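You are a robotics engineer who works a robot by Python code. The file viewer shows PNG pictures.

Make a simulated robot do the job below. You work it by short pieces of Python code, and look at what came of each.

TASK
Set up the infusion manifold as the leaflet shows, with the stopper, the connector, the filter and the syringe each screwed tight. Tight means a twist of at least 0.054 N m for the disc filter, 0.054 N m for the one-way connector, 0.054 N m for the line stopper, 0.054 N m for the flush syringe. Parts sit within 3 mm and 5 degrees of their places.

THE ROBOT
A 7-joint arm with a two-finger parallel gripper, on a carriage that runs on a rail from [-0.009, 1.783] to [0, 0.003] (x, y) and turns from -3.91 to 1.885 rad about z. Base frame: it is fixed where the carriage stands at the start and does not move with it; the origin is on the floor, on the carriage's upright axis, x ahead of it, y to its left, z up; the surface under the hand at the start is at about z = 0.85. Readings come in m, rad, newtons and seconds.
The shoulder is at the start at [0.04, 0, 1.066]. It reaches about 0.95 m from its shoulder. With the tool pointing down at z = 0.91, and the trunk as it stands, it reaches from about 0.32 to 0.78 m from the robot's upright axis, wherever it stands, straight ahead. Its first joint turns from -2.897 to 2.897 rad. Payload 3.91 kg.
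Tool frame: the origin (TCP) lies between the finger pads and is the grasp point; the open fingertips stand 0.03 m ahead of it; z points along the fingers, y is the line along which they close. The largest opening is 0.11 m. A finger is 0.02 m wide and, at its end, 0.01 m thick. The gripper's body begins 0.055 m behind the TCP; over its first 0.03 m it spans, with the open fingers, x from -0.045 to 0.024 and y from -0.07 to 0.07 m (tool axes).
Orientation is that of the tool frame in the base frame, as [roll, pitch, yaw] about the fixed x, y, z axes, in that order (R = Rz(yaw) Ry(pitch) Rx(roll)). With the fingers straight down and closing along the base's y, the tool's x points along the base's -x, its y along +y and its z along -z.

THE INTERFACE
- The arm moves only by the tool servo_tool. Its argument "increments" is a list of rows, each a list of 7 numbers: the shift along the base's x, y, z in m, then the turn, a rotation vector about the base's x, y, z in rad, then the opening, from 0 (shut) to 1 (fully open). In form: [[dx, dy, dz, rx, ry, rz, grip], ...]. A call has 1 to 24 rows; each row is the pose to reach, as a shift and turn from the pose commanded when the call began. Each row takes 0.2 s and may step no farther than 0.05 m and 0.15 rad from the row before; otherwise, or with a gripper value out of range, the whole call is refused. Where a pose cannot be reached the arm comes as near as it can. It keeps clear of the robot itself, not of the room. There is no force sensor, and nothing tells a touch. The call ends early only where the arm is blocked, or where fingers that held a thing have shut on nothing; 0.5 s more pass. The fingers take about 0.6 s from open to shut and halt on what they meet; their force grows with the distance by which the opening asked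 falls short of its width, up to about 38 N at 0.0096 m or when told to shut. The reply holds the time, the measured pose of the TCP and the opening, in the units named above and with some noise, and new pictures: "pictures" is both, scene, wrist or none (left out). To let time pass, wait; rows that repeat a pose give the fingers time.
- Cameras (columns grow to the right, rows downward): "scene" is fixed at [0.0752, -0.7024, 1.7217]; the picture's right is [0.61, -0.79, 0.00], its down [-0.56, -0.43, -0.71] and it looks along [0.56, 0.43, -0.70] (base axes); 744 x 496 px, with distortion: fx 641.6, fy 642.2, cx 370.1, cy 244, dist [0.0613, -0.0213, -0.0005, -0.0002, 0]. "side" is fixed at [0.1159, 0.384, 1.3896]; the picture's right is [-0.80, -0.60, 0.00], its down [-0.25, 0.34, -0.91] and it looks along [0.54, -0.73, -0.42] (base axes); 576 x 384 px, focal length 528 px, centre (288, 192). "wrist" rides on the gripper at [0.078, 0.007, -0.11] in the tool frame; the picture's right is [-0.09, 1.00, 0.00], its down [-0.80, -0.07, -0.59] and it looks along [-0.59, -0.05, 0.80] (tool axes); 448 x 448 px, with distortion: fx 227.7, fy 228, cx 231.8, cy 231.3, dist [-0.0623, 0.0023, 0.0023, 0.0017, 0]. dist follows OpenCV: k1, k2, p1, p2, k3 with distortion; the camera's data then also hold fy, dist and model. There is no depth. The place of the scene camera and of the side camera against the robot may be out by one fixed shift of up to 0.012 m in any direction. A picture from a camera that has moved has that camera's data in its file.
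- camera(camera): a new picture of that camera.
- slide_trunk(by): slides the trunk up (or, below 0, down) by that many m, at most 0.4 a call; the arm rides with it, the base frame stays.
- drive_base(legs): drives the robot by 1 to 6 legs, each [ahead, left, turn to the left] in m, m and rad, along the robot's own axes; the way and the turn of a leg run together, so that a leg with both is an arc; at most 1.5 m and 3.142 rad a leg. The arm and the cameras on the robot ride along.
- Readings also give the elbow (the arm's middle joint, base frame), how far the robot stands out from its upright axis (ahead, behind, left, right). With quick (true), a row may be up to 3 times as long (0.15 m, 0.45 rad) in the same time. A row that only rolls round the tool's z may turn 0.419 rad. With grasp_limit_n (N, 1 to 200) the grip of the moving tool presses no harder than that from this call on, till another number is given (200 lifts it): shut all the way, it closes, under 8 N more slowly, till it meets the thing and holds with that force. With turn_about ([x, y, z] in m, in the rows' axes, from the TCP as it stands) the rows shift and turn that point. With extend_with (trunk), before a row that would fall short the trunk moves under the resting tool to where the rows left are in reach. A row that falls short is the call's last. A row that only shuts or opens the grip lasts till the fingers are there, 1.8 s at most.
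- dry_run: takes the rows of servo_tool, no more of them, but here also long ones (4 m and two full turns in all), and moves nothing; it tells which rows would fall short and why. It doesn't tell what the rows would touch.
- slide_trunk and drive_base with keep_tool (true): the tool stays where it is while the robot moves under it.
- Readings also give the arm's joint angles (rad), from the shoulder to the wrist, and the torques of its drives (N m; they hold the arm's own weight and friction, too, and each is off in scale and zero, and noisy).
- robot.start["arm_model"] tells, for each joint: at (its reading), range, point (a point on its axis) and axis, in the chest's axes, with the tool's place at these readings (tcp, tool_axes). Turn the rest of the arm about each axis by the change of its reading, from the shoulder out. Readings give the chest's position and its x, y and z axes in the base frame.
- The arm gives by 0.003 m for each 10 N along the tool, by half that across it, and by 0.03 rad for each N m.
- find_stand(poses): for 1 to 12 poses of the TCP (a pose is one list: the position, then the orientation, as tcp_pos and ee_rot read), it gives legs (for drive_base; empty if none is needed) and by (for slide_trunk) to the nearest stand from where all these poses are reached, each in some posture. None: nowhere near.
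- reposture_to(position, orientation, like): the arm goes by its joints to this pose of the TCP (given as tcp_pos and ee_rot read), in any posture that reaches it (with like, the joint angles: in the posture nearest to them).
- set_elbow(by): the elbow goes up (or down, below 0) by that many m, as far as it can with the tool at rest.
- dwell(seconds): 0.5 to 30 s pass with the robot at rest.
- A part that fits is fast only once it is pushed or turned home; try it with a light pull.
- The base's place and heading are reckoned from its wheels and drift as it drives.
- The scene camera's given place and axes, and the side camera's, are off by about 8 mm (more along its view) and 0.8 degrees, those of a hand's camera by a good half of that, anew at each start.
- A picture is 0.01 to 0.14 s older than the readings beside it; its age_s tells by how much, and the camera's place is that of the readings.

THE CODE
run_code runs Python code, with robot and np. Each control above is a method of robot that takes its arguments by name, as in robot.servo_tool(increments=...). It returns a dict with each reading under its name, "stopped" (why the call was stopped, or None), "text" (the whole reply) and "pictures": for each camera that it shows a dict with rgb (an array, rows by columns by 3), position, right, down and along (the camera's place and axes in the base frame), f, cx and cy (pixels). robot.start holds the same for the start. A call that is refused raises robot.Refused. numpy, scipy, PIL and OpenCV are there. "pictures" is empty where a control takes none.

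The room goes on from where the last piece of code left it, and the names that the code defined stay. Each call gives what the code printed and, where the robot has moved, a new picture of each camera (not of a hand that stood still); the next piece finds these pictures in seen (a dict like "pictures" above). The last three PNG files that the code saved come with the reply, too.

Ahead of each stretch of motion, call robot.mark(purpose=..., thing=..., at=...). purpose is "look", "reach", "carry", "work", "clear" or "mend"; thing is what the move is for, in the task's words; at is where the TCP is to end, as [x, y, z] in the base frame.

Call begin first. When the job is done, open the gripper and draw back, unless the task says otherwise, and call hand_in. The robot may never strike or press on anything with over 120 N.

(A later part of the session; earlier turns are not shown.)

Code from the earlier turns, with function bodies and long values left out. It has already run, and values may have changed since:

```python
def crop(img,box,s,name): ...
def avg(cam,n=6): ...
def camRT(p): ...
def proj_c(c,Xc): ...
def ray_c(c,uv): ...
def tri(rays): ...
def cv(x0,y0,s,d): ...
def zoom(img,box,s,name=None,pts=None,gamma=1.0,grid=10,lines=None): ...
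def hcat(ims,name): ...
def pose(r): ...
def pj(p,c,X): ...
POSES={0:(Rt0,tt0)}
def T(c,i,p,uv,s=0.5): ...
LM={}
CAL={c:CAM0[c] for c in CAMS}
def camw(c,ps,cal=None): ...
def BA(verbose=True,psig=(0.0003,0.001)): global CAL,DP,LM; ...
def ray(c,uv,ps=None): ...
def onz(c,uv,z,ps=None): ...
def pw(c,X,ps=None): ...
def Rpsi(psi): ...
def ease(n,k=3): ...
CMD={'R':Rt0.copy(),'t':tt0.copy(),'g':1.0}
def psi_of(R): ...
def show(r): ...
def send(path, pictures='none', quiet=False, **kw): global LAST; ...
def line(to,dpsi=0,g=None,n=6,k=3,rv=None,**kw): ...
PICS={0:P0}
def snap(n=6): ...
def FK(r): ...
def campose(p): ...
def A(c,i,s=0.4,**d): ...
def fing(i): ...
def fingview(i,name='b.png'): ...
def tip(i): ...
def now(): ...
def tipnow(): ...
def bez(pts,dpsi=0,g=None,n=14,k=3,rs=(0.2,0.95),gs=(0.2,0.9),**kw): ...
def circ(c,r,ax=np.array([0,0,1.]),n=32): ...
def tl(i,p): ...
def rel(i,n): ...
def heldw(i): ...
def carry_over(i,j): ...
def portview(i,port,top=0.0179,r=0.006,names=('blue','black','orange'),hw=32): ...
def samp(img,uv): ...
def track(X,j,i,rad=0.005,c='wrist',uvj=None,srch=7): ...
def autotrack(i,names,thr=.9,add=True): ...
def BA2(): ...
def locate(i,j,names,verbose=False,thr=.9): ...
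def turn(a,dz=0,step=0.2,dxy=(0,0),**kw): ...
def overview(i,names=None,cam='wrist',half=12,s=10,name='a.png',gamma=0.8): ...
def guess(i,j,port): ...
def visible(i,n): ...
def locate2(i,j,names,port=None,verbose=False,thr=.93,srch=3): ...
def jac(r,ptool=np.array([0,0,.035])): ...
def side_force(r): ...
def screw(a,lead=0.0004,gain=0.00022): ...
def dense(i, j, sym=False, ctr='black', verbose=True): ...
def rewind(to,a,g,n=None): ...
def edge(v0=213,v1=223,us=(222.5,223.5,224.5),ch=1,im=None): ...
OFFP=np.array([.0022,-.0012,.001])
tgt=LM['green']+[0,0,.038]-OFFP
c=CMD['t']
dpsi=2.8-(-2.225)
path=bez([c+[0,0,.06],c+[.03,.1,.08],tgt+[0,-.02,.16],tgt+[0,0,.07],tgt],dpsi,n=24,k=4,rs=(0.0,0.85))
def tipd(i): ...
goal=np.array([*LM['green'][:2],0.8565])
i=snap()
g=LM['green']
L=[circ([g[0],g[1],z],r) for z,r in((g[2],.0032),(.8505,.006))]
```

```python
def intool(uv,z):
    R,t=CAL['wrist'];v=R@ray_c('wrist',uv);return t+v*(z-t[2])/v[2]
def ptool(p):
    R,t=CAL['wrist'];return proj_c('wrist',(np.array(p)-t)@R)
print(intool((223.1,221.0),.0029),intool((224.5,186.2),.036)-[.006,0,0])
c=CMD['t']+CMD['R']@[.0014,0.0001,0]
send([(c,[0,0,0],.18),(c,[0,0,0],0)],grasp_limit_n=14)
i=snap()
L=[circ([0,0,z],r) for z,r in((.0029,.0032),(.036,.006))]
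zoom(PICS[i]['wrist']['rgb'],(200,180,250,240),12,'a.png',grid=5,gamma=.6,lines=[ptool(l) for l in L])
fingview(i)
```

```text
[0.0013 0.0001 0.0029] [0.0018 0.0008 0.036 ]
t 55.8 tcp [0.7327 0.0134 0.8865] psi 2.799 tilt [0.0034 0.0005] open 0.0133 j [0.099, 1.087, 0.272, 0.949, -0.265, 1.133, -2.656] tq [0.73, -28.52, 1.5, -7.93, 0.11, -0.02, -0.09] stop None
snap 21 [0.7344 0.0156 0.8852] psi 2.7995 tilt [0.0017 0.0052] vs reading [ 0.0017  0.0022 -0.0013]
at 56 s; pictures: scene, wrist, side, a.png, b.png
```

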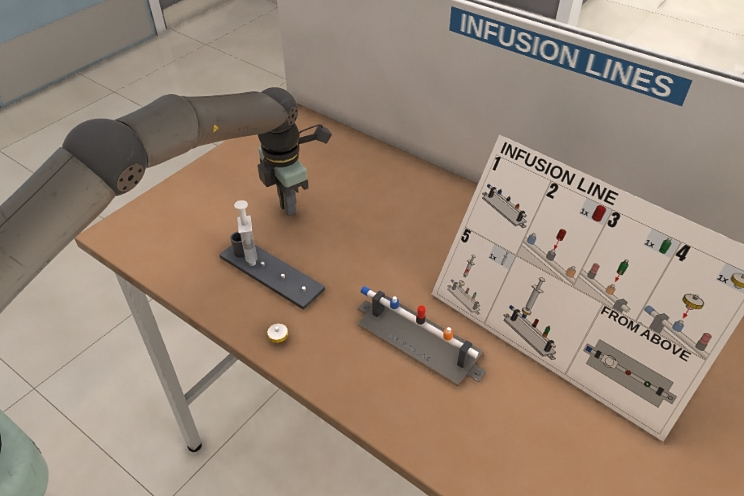

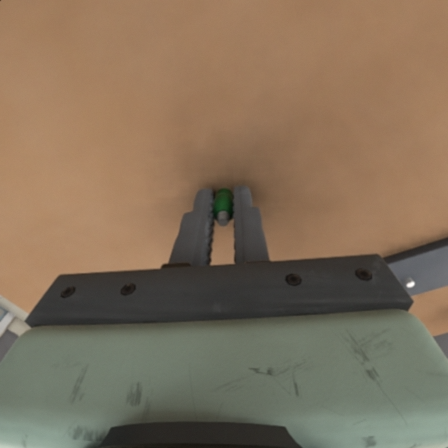

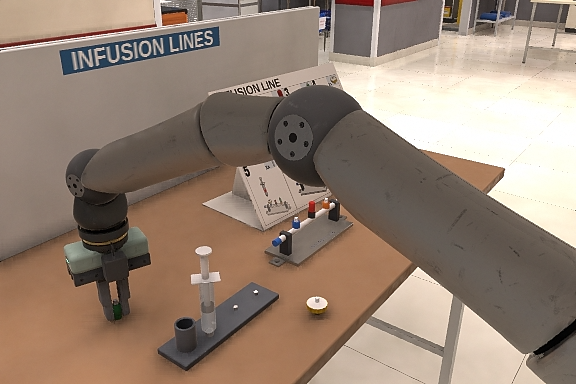

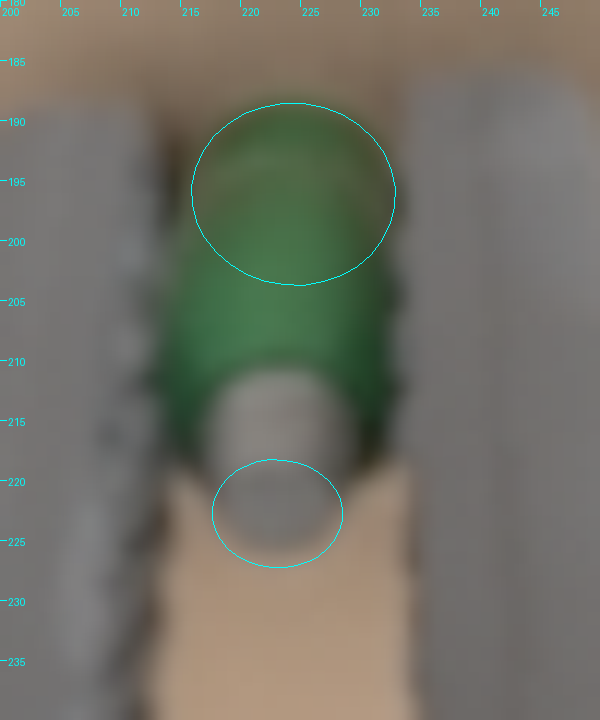

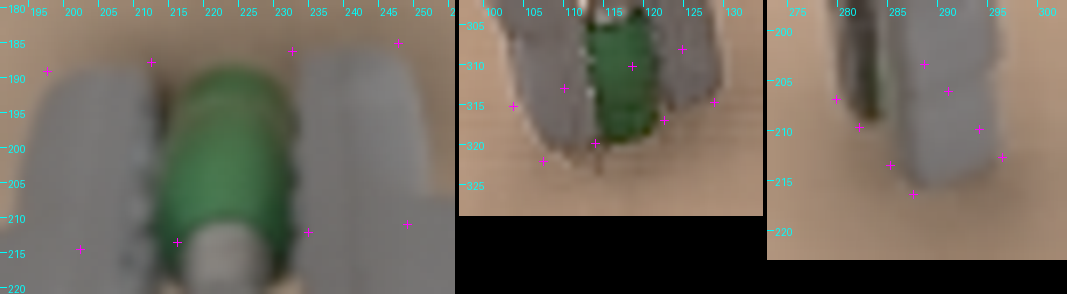

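```python
HELD=np.array([-0.0002,0,.036])
OFFM=np.array([.0042,.0016,.0004]);print(DP[4][1]-[.6327,-.371,.9811])
tgt=LM['orange']+[0,0,HELD[2]+0.012]-OFFM;c=CMD['t']
robot.mark(purpose='carry',thing='one-way connector',at=[0.634,-0.423,0.954])
send(bez([c+[0,0,.17],c+[-.04,-.08,.18],tgt+[0,0.06,.09],tgt+[0,0,.06],tgt],2.25-2.8,n=18,k=4,rs=(0.2,0.85)))
i=snap();DP[i]=(POSES[i][0],CMD['t']+OFFM)
overview(i,['orange','mB','mC','tab','mA','mD','lf'],half=14,name='c.png')
ob=locate2(i,5,['mB','mC','tab','lf','mD'],verbose=True,srch=6,thr=.9)
print(rel(i,'orange')*1000); portview(i,'orange',top=None,names=('orange',))
```

```text
[0.0048 0.0002 0.0009]
t 59.9 tcp [ 0.6316 -0.4239  0.9663] psi 2.251 tilt [-0.0006 -0.0018] open 0.0133 j [0.67, 1.178, 0.19, 0.52, -0.178, 1.452, -2.824] tq [0.7, -30.33, 0.19, -8.13, 0.07, -0.14, -0.1] stop None
snap 22 [ 0.6313 -0.4226  0.9671] psi 2.2501 tilt [ 0.0014 -0.0005] vs reading [-0.0003  0.0013  0.0008]
   mB [289.5041 140.2675] q 0.971 [1.608  1.1766]
   mC [216.8546  86.3789] q 0.872 [0.7245 1.2281]
   tab [259.4565  82.2832] q 0.964 [0.8212 1.5013]
   lf [108.69  181.055] q 0.974 [1.0609 0.7481]
   mD [134.7641 241.199 ] q 0.986 [0.8511 0.8873]
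locate 22 4 corr [ 0.0001 -0.0012 -0.0001  0.0013 -0.     -0.0002] rms 0.27
[ 2.7504  0.036  47.7105]
orange [224.5132 185.6255]
at 60 s; pictures: scene, wrist, side, c.png, a.png, b.png
```

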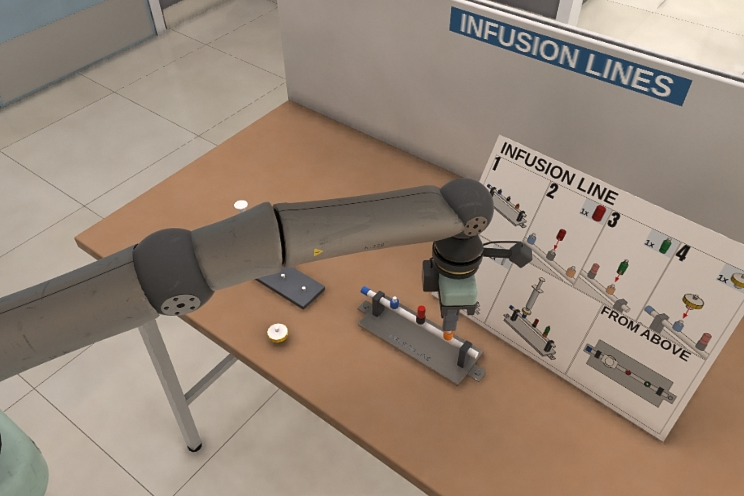

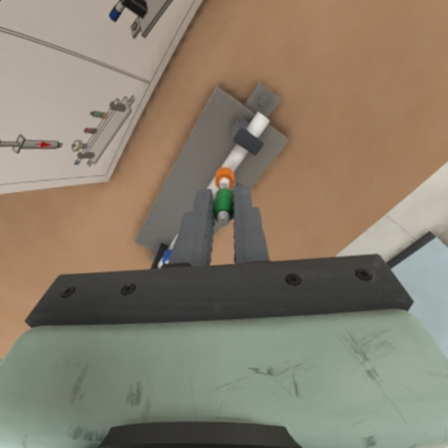

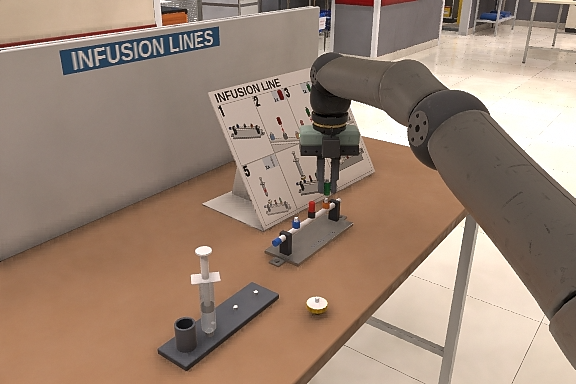

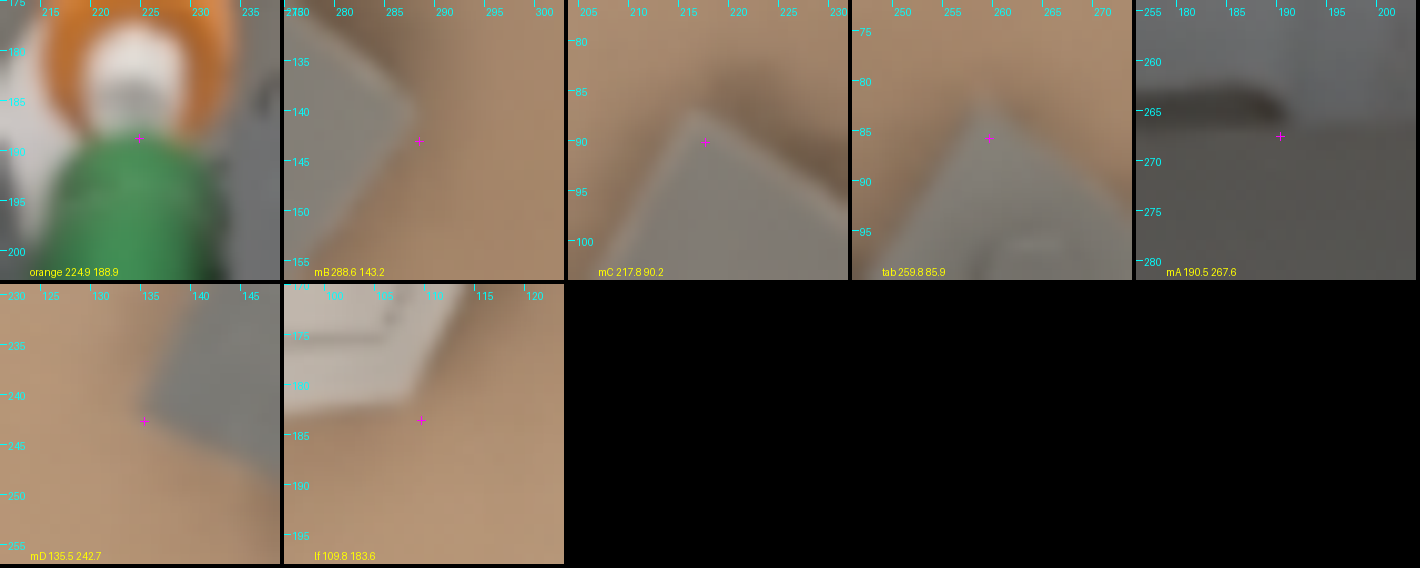

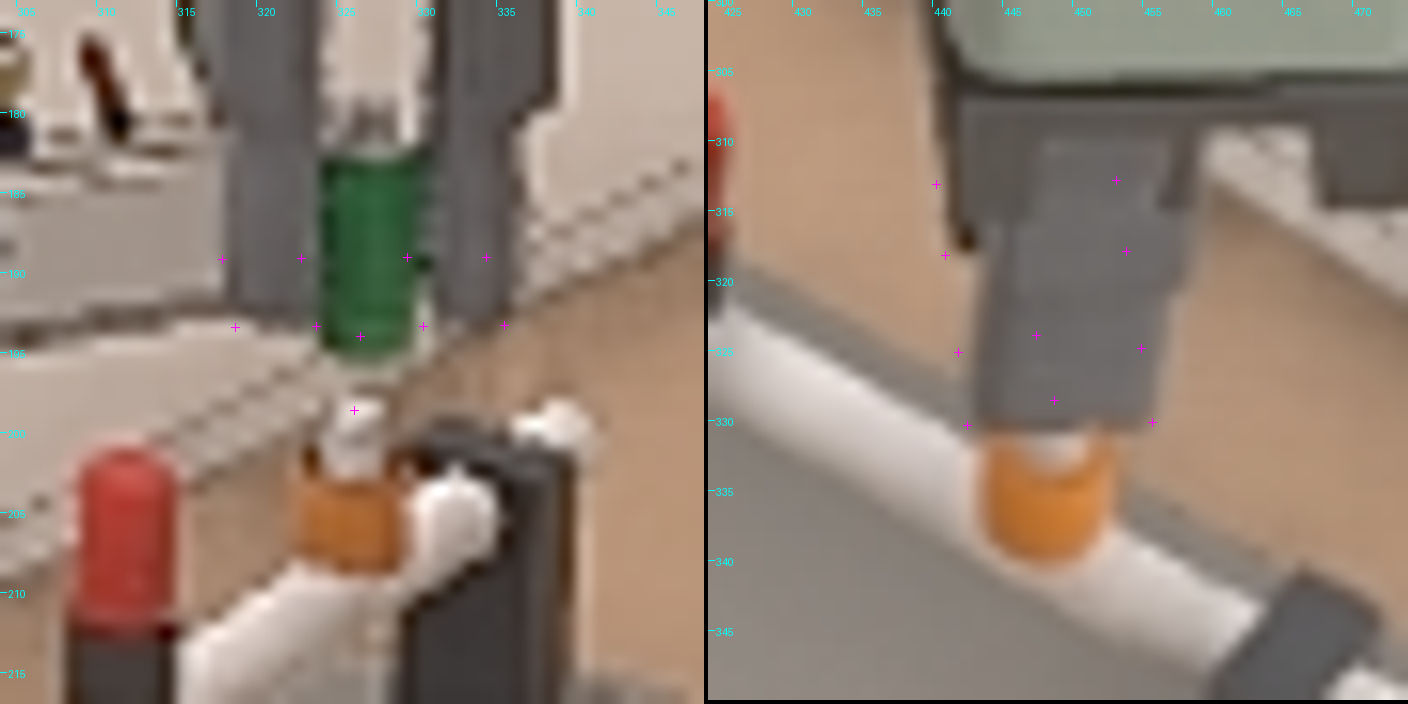

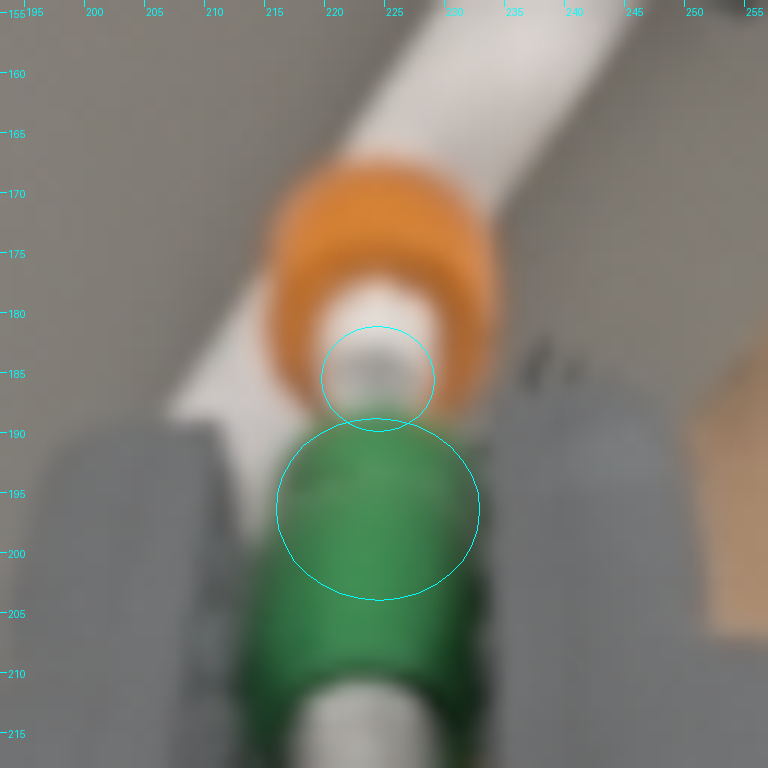

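```python
for n,u in ob:
    if n!='lf': A('wrist',22,.4,**{n:u})
A('wrist',22,.5,orange=(224.4,186.3))
T('scene',22,[0,.0167,.03],(449.3,330.7),.4);T('side',22,HELD,(326.8,194.5),.4)
BA2();print(rel(22,'orange')*1000)
line(CMD['t']+LM['orange']+[0,0,.0015]-heldw(22),n=3,k=2)
i=snap();ob=locate2(i,22,['mB','mC','tab','lf'],verbose=True,srch=6,thr=.9)
print(rel(i,'orange')*1000); portview(i,'orange',top=None,names=('orange',))
```

```text
[ 2.6741 -0.082  46.9208]
t 60.9 tcp [ 0.6331 -0.4276  0.9592] psi 2.251 tilt [ 0.0006 -0.0033] open 0.0133 j [0.667, 1.213, 0.188, 0.468, -0.178, 1.468, -2.831] tq [0.57, -29.55, 0.14, -8.79, 0.09, 0.06, -0.12] stop None
snap 23 [ 0.6347 -0.4259  0.9595] psi 2.2505 tilt [ 0.0007 -0.0018] vs reading [0.0016 0.0017 0.0003]
   mB [290.1474 147.3807] q 0.989 [-0.8362 -0.5377]
   mC [217.4106  92.7782] q 0.988 [-0.557  -0.9083]
   tab [260.746   88.8976] q 0.970 [-0.5547 -0.4863]
   lf [106.9341 188.3479] q 0.995 [-0.3454 -0.7687]
locate 23 4 corr [ 0.0004 -0.0002  0.0004 -0.0006  0.0003  0.0009] rms 0.12
[-1.5814 -0.0035 40.1419]
orange [224.8383 195.6029]
at 61 s; pictures: scene, wrist, side, a.png, b.png
```

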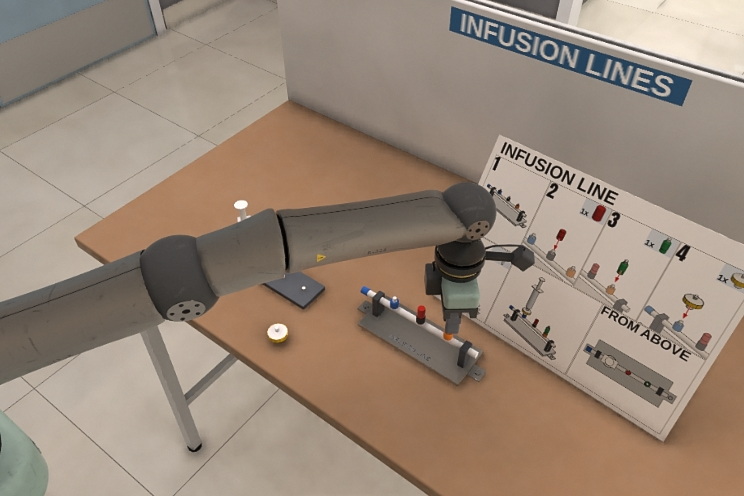

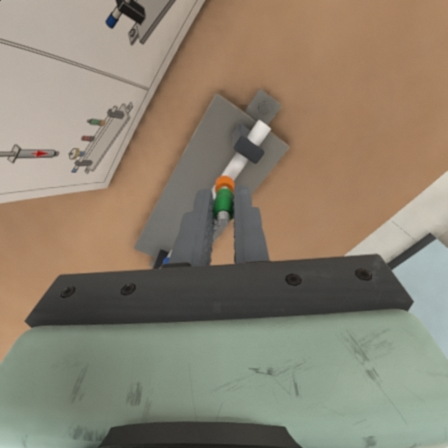

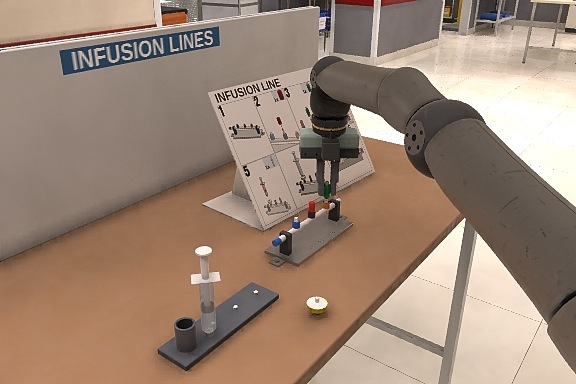

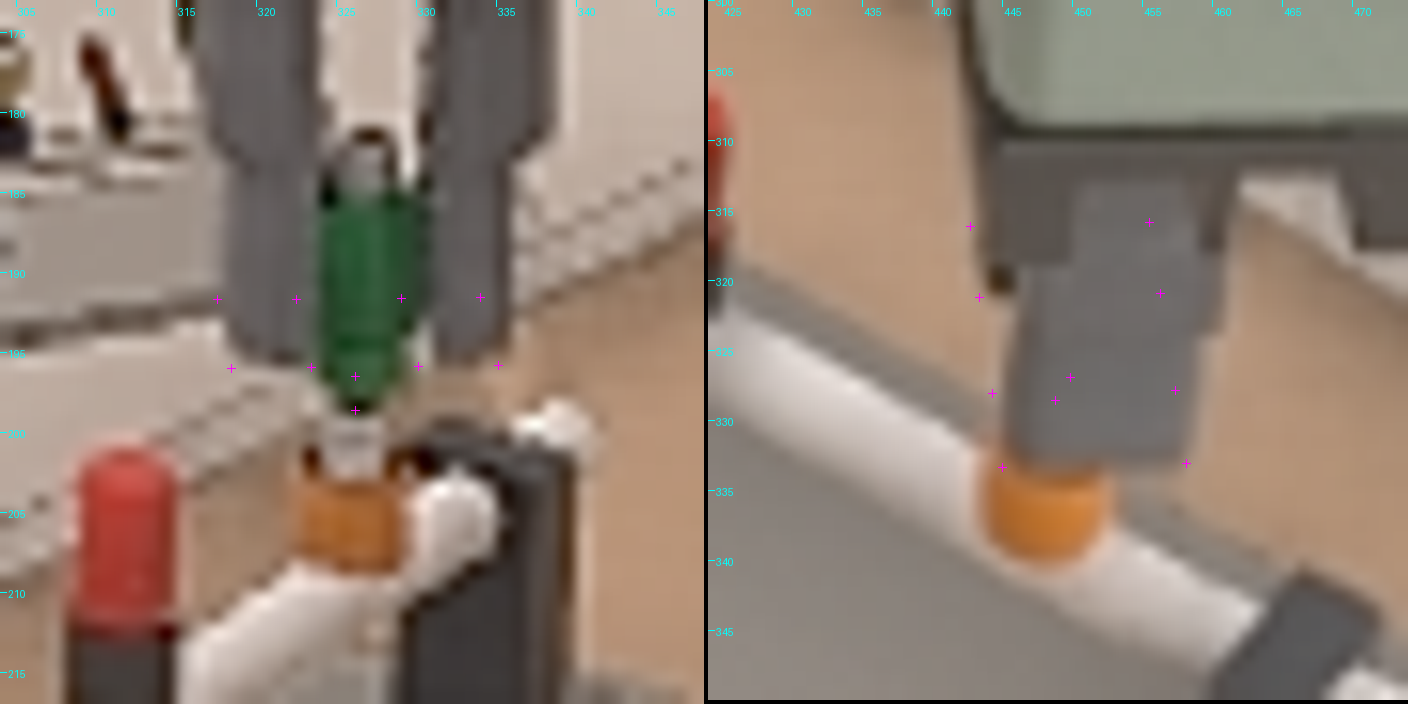

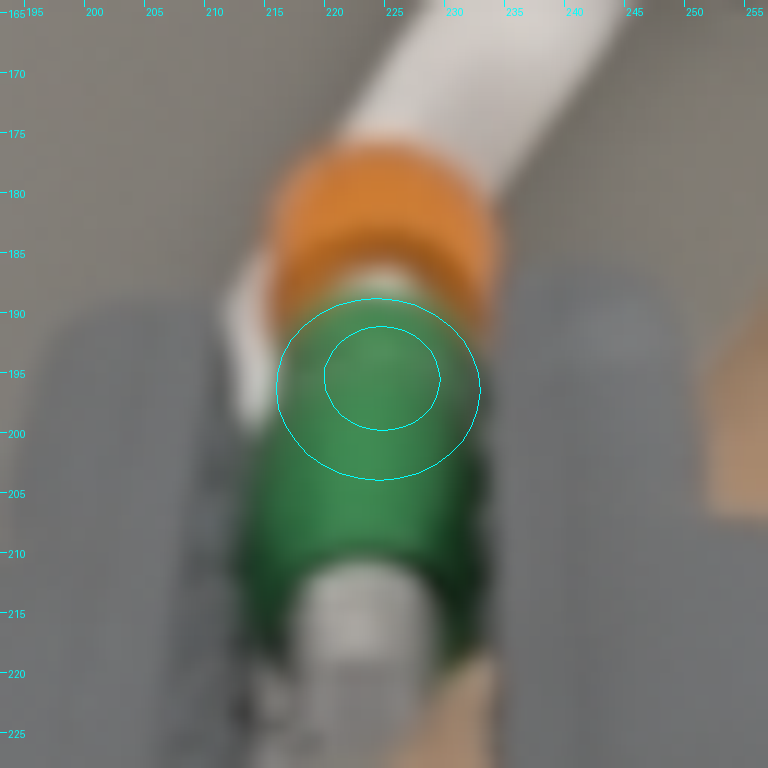

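```python
line(CMD['t']+LM['orange']+[0,0,.001]-heldw(23),n=2,k=1)
i=snap();ob=locate2(i,23,['mB','mC','tab','lf'],verbose=True,srch=6,thr=.9)
e=rel(i,'orange')-HELD;print(e*1000)
if np.linalg.norm(e[:2])<.0008:
    line(CMD['t']+CMD['R']@[e[0]*.7,e[1]*.7,e[2]+.0035],n=4,k=1)
    i=snap();ob=locate2(i,23,['mB','mC','tab','lf'],srch=6,thr=.9);print((rel(i,'orange')-HELD)*1000)
portview(i,'orange',top=None,names=('orange',),hw=36)
```

```text
t 61.5 tcp [ 0.6318 -0.4264  0.9559] psi 2.251 tilt [-0.0019 -0.0002] open 0.0134 j [0.668, 1.215, 0.19, 0.475, -0.178, 1.463, -2.831] tq [0.89, -29.67, 0.44, -8.51, 0.12, -0.12, -0.16] stop None
snap 24 [ 0.6348 -0.4259  0.9556] psi 2.2506 tilt [-0.0009  0.0019] vs reading [ 0.003   0.0005 -0.0003]
   mB [291.9643 147.8301] q 0.980 [ 0.525  -0.3882]
   mC [217.6924  92.3502] q 0.989 [ 0.2653 -0.6965]
   tab [261.7516  87.8188] q 0.989 [ 0.2771 -0.9285]
   lf [104.9545 189.3917] q 0.994 [-0.3113 -0.3013]
locate 24 4 corr [ 0.0003 -0.0002  0.0004 -0.0002  0.0006 -0.0006] rms 0.08
[-0.7179  0.3837 -0.3801]
orange [225.1405 197.7145]
at 62 s; pictures: scene, wrist, side, a.png, b.png
```

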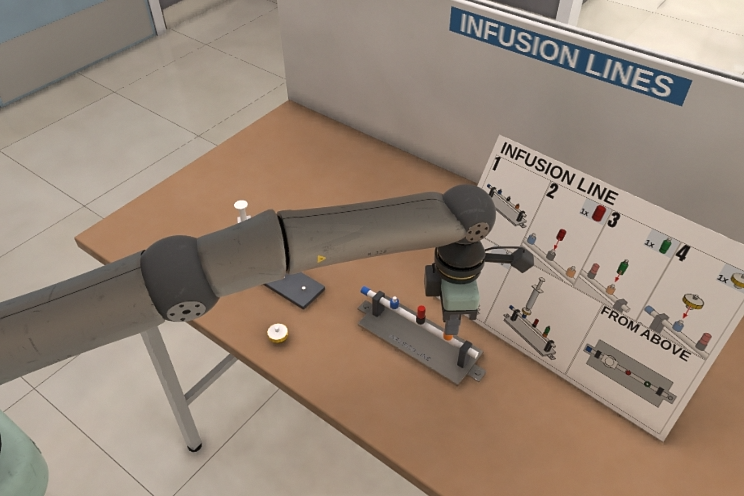

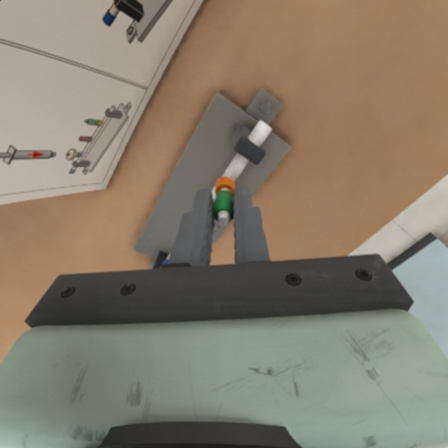

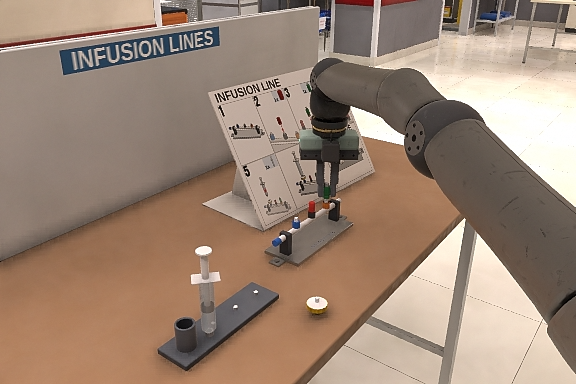

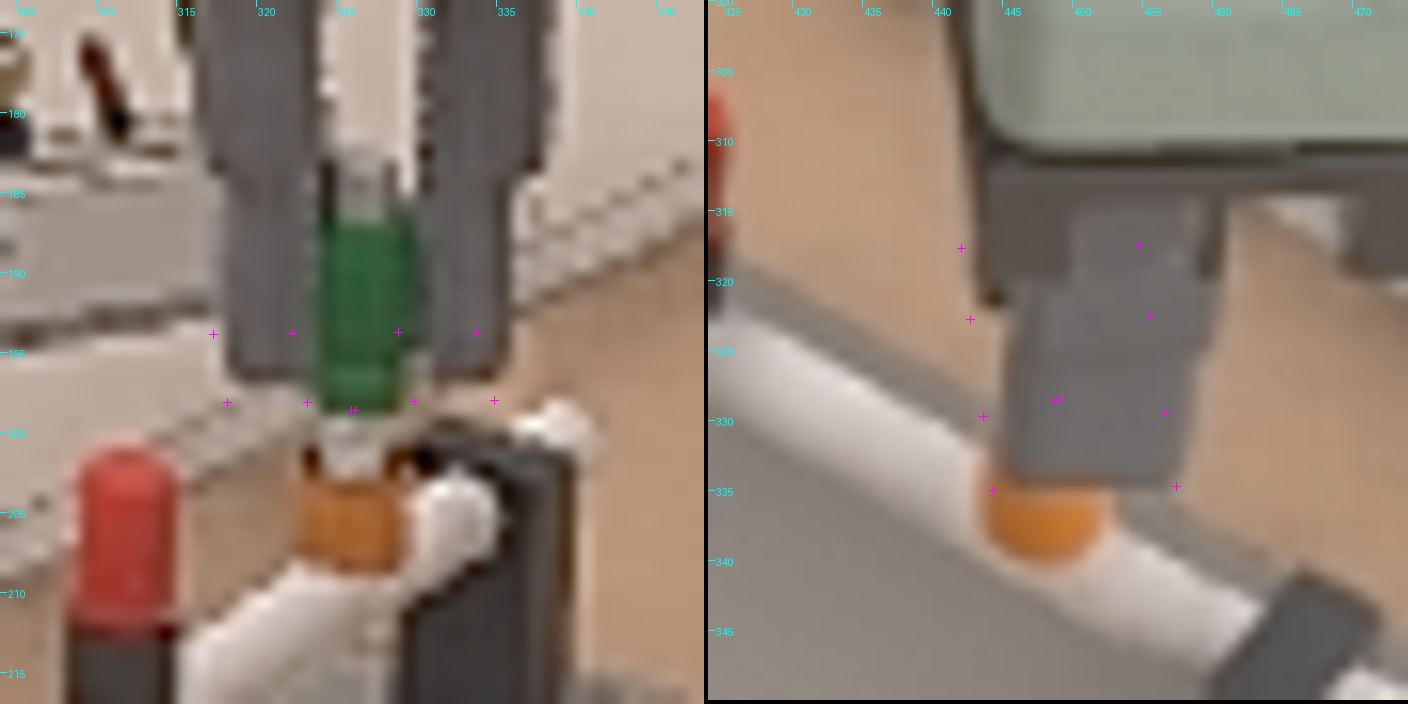

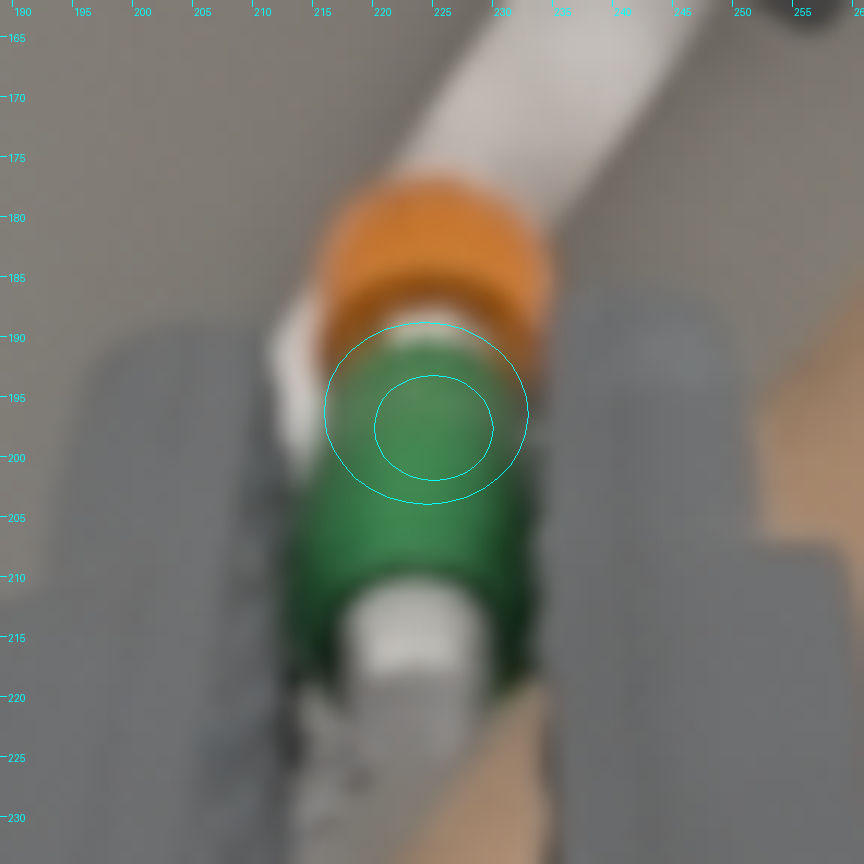

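```python
line(CMD['t']+CMD['R']@[-.0012,.0003,.002],n=3,k=1)
i=snap();ob=locate2(i,22,['mB','mC','tab','lf'],srch=6,thr=.9);print((rel(i,'orange')-HELD)*1000)
portview(i,'orange',top=None,names=('orange',),hw=36)
hcat([zoom(PICS[j]['wrist']['rgb'],(208,165,242,232),10,grid=5,gamma=.7) for j in (22,23,24,25)],'b.png')
```

```text
t 62.5 tcp [ 0.6317 -0.4267  0.954 ] psi 2.248 tilt [ 0.0014 -0.0027] open 0.0132 j [0.668, 1.201, 0.188, 0.51, -0.18, 1.436, -2.824] tq [1.21, -26.82, 0.02, -7.57, 0.07, -0.12, -0.17] stop None
snap 25 [ 0.6335 -0.4251  0.954 ] psi 2.2477 tilt [ 0.0012 -0.0047] vs reading [0.0018 0.0016 0.    ]
locate 25 4 corr [0.     0.0001 0.0017 0.0001 0.0009 0.0009] rms 0.13
[-0.0954  0.4803 -1.2375]
orange [225.1608 197.4987]
at 63 s; pictures: scene, wrist, side, a.png, b.png
```

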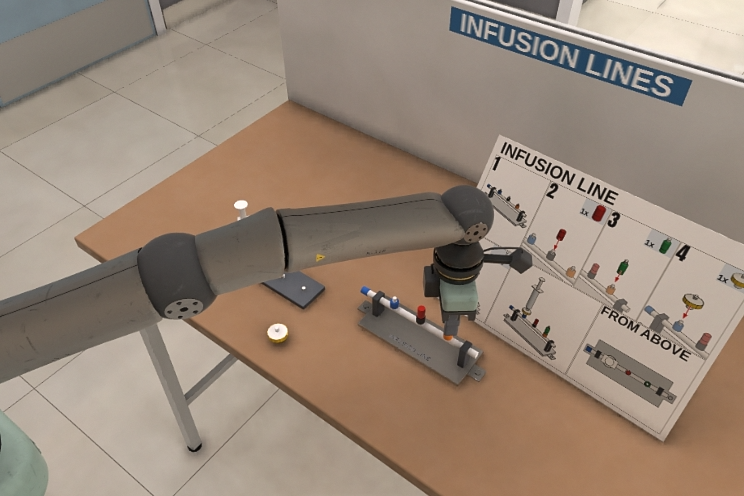

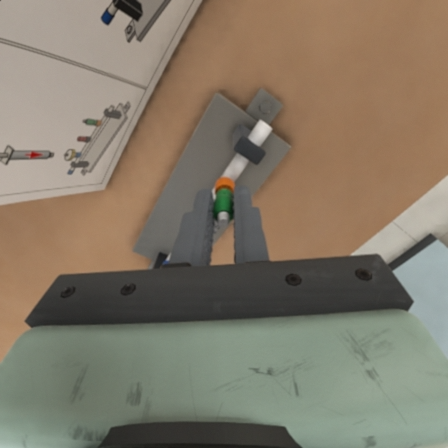

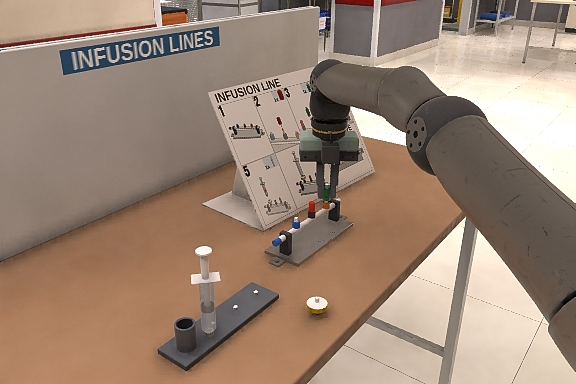

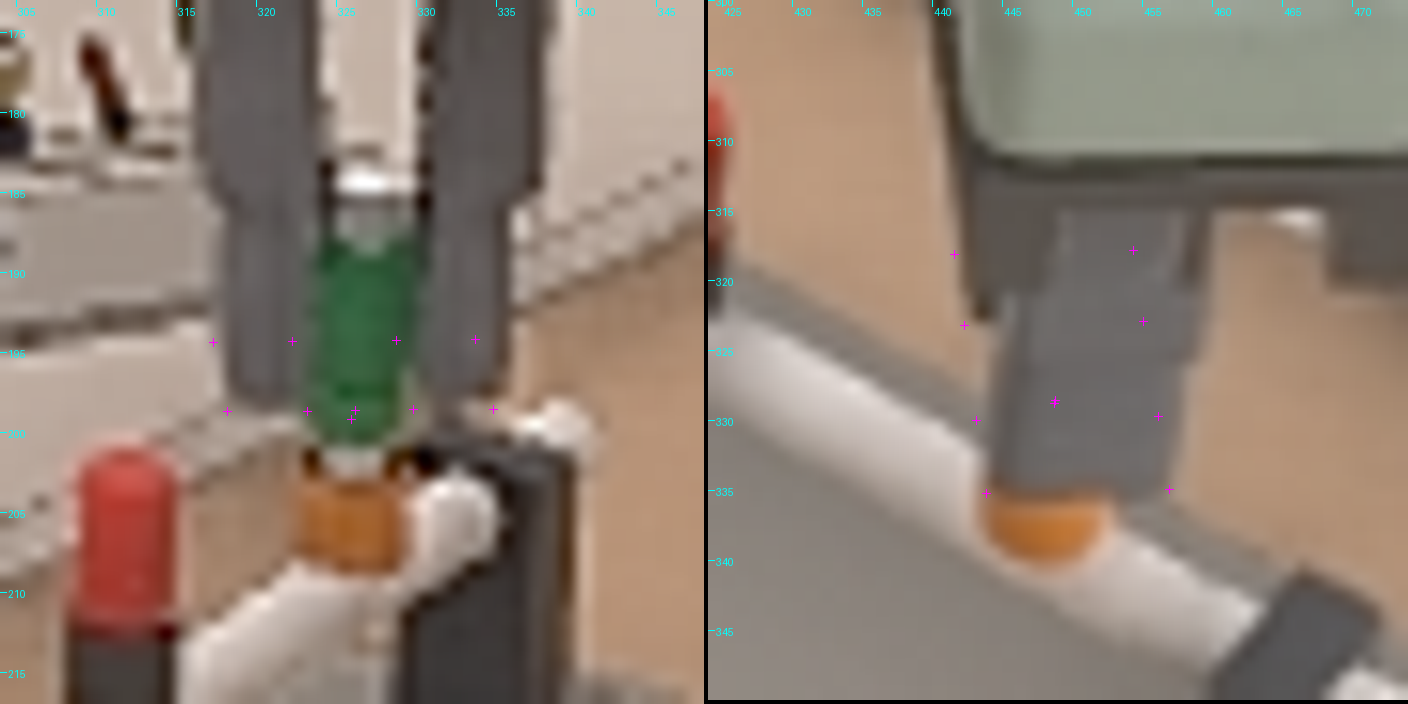

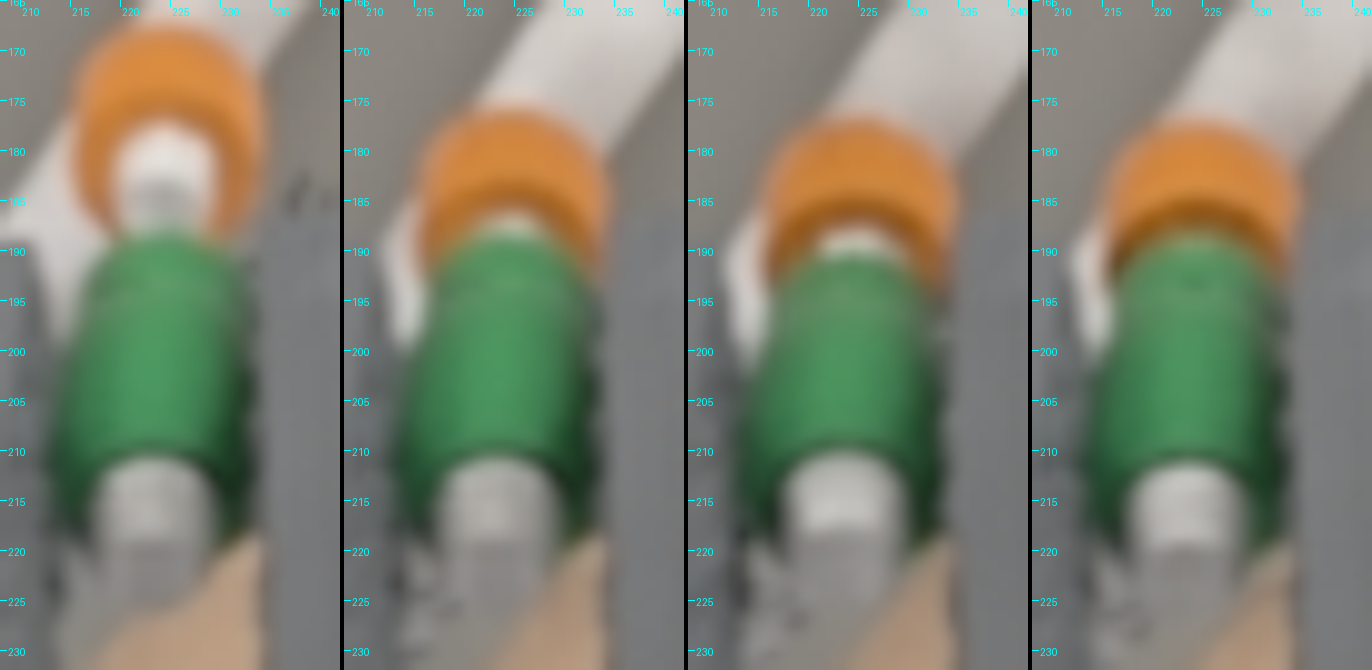

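```python
robot.mark(purpose='work',thing='one-way connector',at=[0.632,-0.426,0.949])
C_OR=CMD['t'].copy();print(C_OR)
def gedge(): return edge(206,216,ch=0)
print(gedge())
for k,a in enumerate((1.45,2.175,2.175)):
    r=screw(a,lead=0.0005+(0.0004 if k==0 else 0),gain=0.00012); print('   edge',gedge())
    if r['stopped'] or np.linalg.norm(side_force(r))>9: break
i=snap(4)
hcat([zoom(PICS[j]['wrist']['rgb'],(208,165,242,232),10,grid=5,gamma=.7) for j in (25,i)]+[zoom(PICS[j]['side']['rgb'],(312,178,340,215),16,grid=5,gamma=.7) for j in (25,i)],'a.png')
```

```text
[ 0.6299 -0.4252  0.952 ]
211.65000000000128
psi 0.80 z 0.9538 cmdz 0.9507 j7 -1.424 tq [1.02, -28.03, -1.18, -7.02, 0.0, -0.32, -0.1] F [ 0.7 -1. ] open 0.0133
   edge 211.90000000000134
psi -1.37 z 0.9524 cmdz 0.9496 j7 0.691 tq [1.08, -26.11, -1.93, -6.81, 0.13, 0.12, -0.13] F [-0.5  0.3] open 0.0133
   edge 211.80000000000132
psi 2.73 z 0.9514 cmdz 0.9486 j7 2.81 tq [1.78, -25.59, -3.3, -4.86, -0.37, 0.06, -0.11] F [-1.5 -1.1] open 0.0133
   edge 211.85000000000133
snap 26 [ 0.6346 -0.4247  0.9505] psi 2.7329 tilt [0.0065 0.0042] vs reading [ 0.0026  0.001  -0.0009]
at 72 s; pictures: scene, wrist, side, a.png
```

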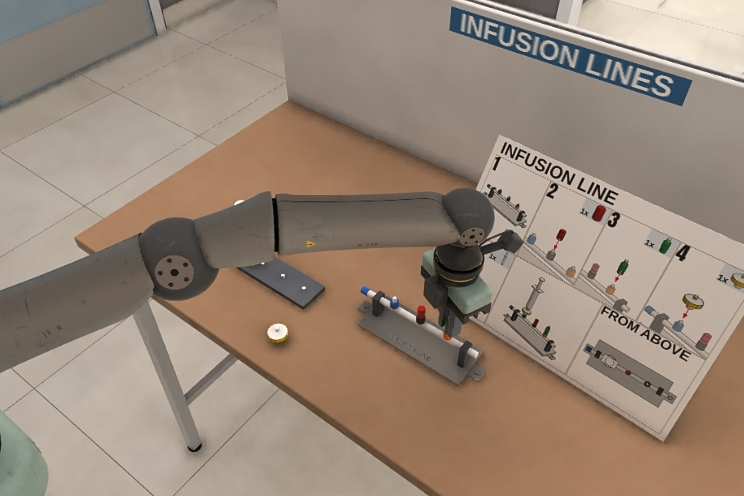

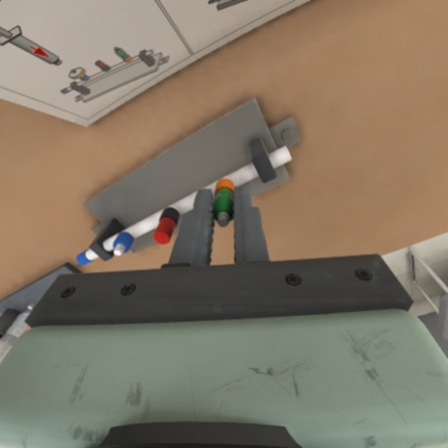

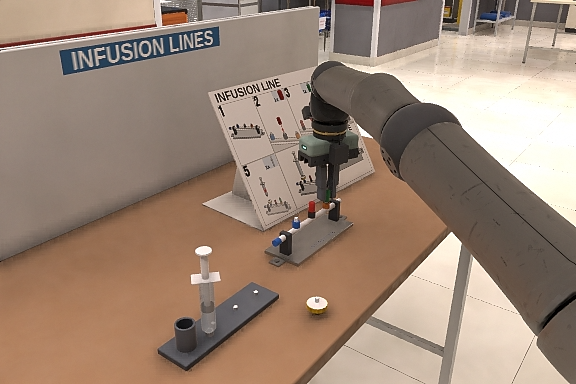

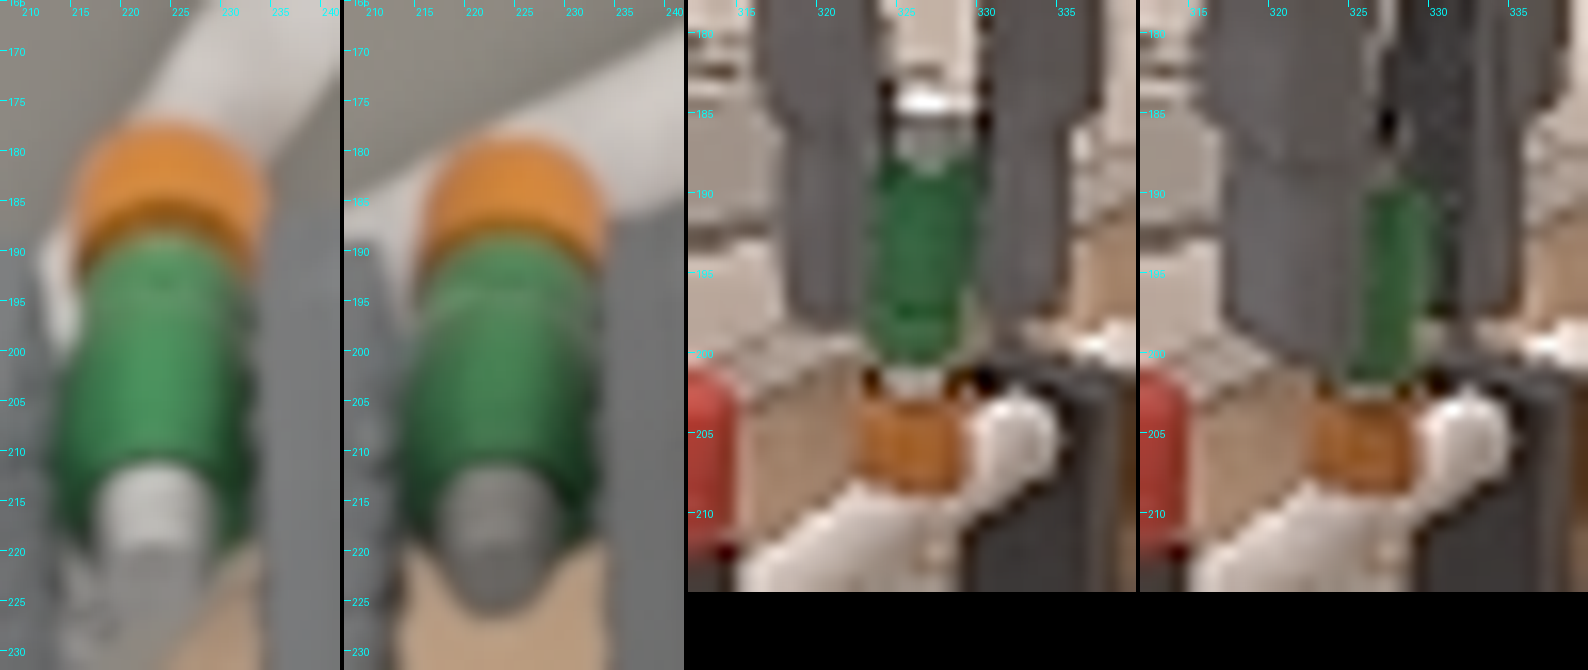

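```python
r=rewind([C_OR[0],C_OR[1],0.9500],5.2,0.24)
i=snap(4);print(gedge())
hcat([zoom(PICS[j]['wrist']['rgb'],(200,165,250,232),10,grid=5,gamma=.7) for j in (26,i)]+[zoom(PICS[j]['side']['rgb'],(312,178,340,215),16,grid=5,gamma=.7) for j in (i,)],'a.png')
```

```text
t 75.1 tcp [ 0.6308 -0.424   0.9507] psi 1.654 tilt [-0.0005 -0.001 ] open 0.0265 j [0.665, 1.192, 0.159, 0.534, -0.15, 1.424, -2.236] tq [0.72, -29.88, -0.02, -8.74, 0.17, 0.03, -0.08] stop None
snap 27 [ 0.6329 -0.425   0.9505] psi 1.6553 tilt [ 0.0003 -0.0003] vs reading [ 0.0021 -0.001  -0.0002]
211.20000000000118
at 75 s; pictures: scene, wrist, side, a.png
```

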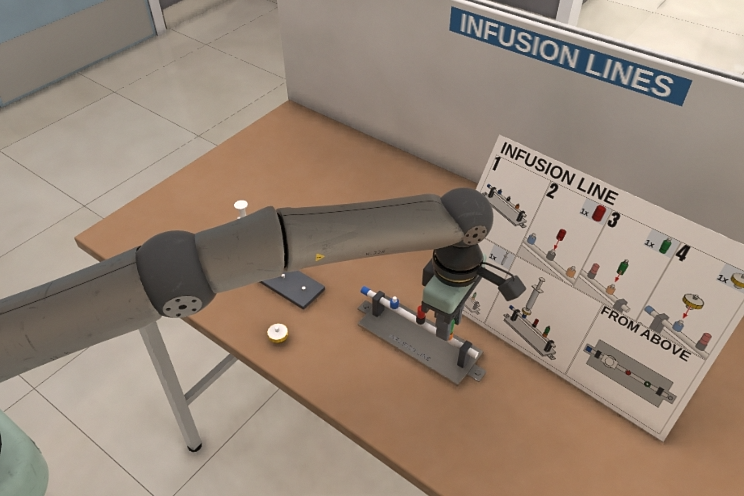

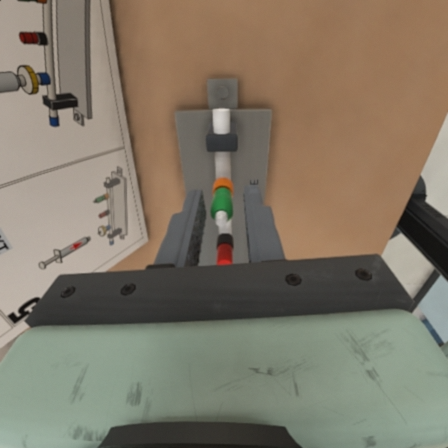

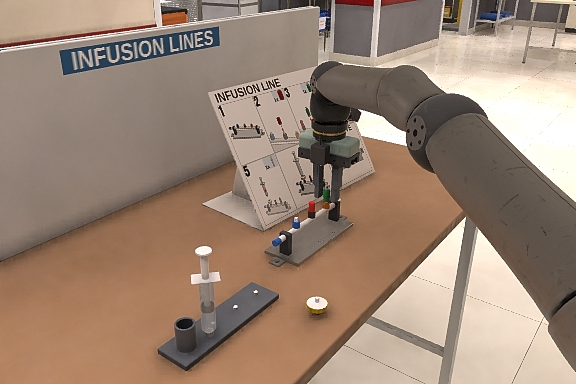

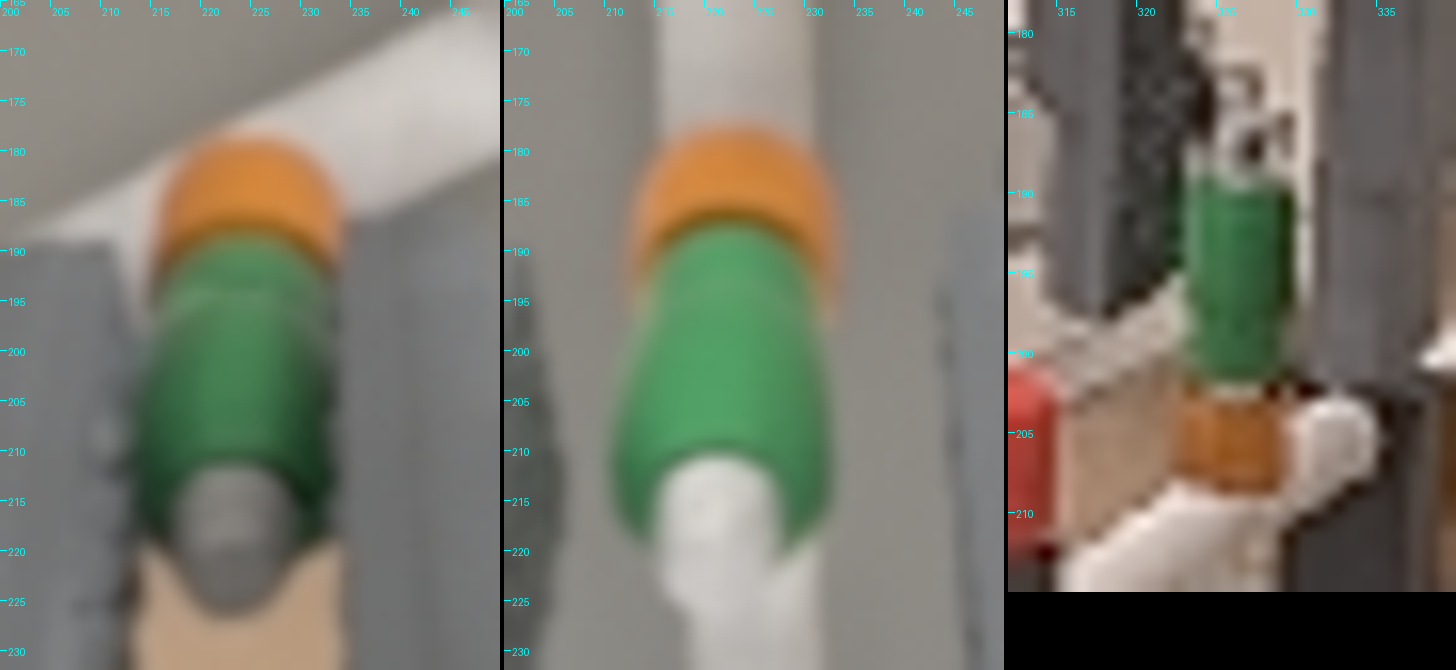

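```python
c=CMD['t']+CMD['R']@[.0004,-.001,0]
send([(c,[0,0,0],.19),(c,[0,0,0],0)],grasp_limit_n=17)
e0=gedge();print(e0)
def lag(r): return (psi_of(pose(r)[0])-psi_of(CMD['R'])+np.pi)%(2*np.pi)-np.pi
for k,a in enumerate((1.45,1.595)):
    r=screw(a,lead=0.0005+(0.001 if k==0 else 0),gain=0.00012); print('   edge %.2f lag %.4f'%(gedge(),lag(r)))
hit=0
for k in range(5):
    r=screw(.29,lead=0.0002,gain=0.00008); e=gedge();print('   edge %.2f lag %.4f'%(e,lag(r)))
    if hit or r['joint torques'][6]>-0.04 or abs(e-e0)>.7: hit+=1
    if hit>=2: break
i=snap(4)
hcat([zoom(PICS[j]['wrist']['rgb'],(208,165,242,232),10,grid=5,gamma=.7) for j in (27,i)]+[zoom(PICS[j]['side']['rgb'],(312,178,340,215),16,grid=5,gamma=.7) for j in (i,)],'a.png')
```

```text
t 76.2 tcp [ 0.6321 -0.4265  0.9515] psi 1.654 tilt [ 0.0018 -0.0019] open 0.0131 j [0.663, 1.201, 0.159, 0.515, -0.15, 1.431, -2.238] tq [0.84, -30.65, 0.43, -8.29, 0.14, -0.12, -0.19] stop None
211.85000000000133
psi 0.19 z 0.9494 cmdz 0.9478 j7 -0.822 tq [-0.24, -29.21, -0.53, -9.13, 0.45, -1.16, -0.13] F [ 4.6 -1.6] open 0.0131
   edge 212.15 lag -0.0064
psi -1.39 z 0.9507 cmdz 0.9470 j7 0.721 tq [0.95, -27.77, -1.83, -7.42, -0.07, 0.14, -0.1] F [-0.9 -0. ] open 0.0131
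   edge 211.90 lag 0.0004
psi -1.69 z 0.9506 cmdz 0.9470 j7 1.007 tq [1.36, -28.54, -2.27, -8.24, 0.0, -0.79, -0.09] F [ 2.2 -2.4] open 0.0131
   edge 211.90 lag -0.0006
psi -1.97 z 0.949 cmdz 0.9469 j7 1.265 tq [0.22, -27.82, -1.89, -7.39, 0.34, -0.42, -0.02] F [ 1.9 -0.3] open 0.013
   edge 211.15 lag 0.0004
psi -2.26 z 0.9488 cmdz 0.9469 j7 1.546 tq [0.34, -28.29, -2.19, -6.62, 0.19, -0.06, 0.04] F [0.4 0.2] open 0.013
   edge 211.85 lag 0.0014
snap 28 [ 0.633  -0.4251  0.9488] psi -2.2651 tilt [-0.0007  0.0062] vs reading [ 0.0006  0.0008 -0.    ]
at 83 s; pictures: scene, wrist, side, a.png
```

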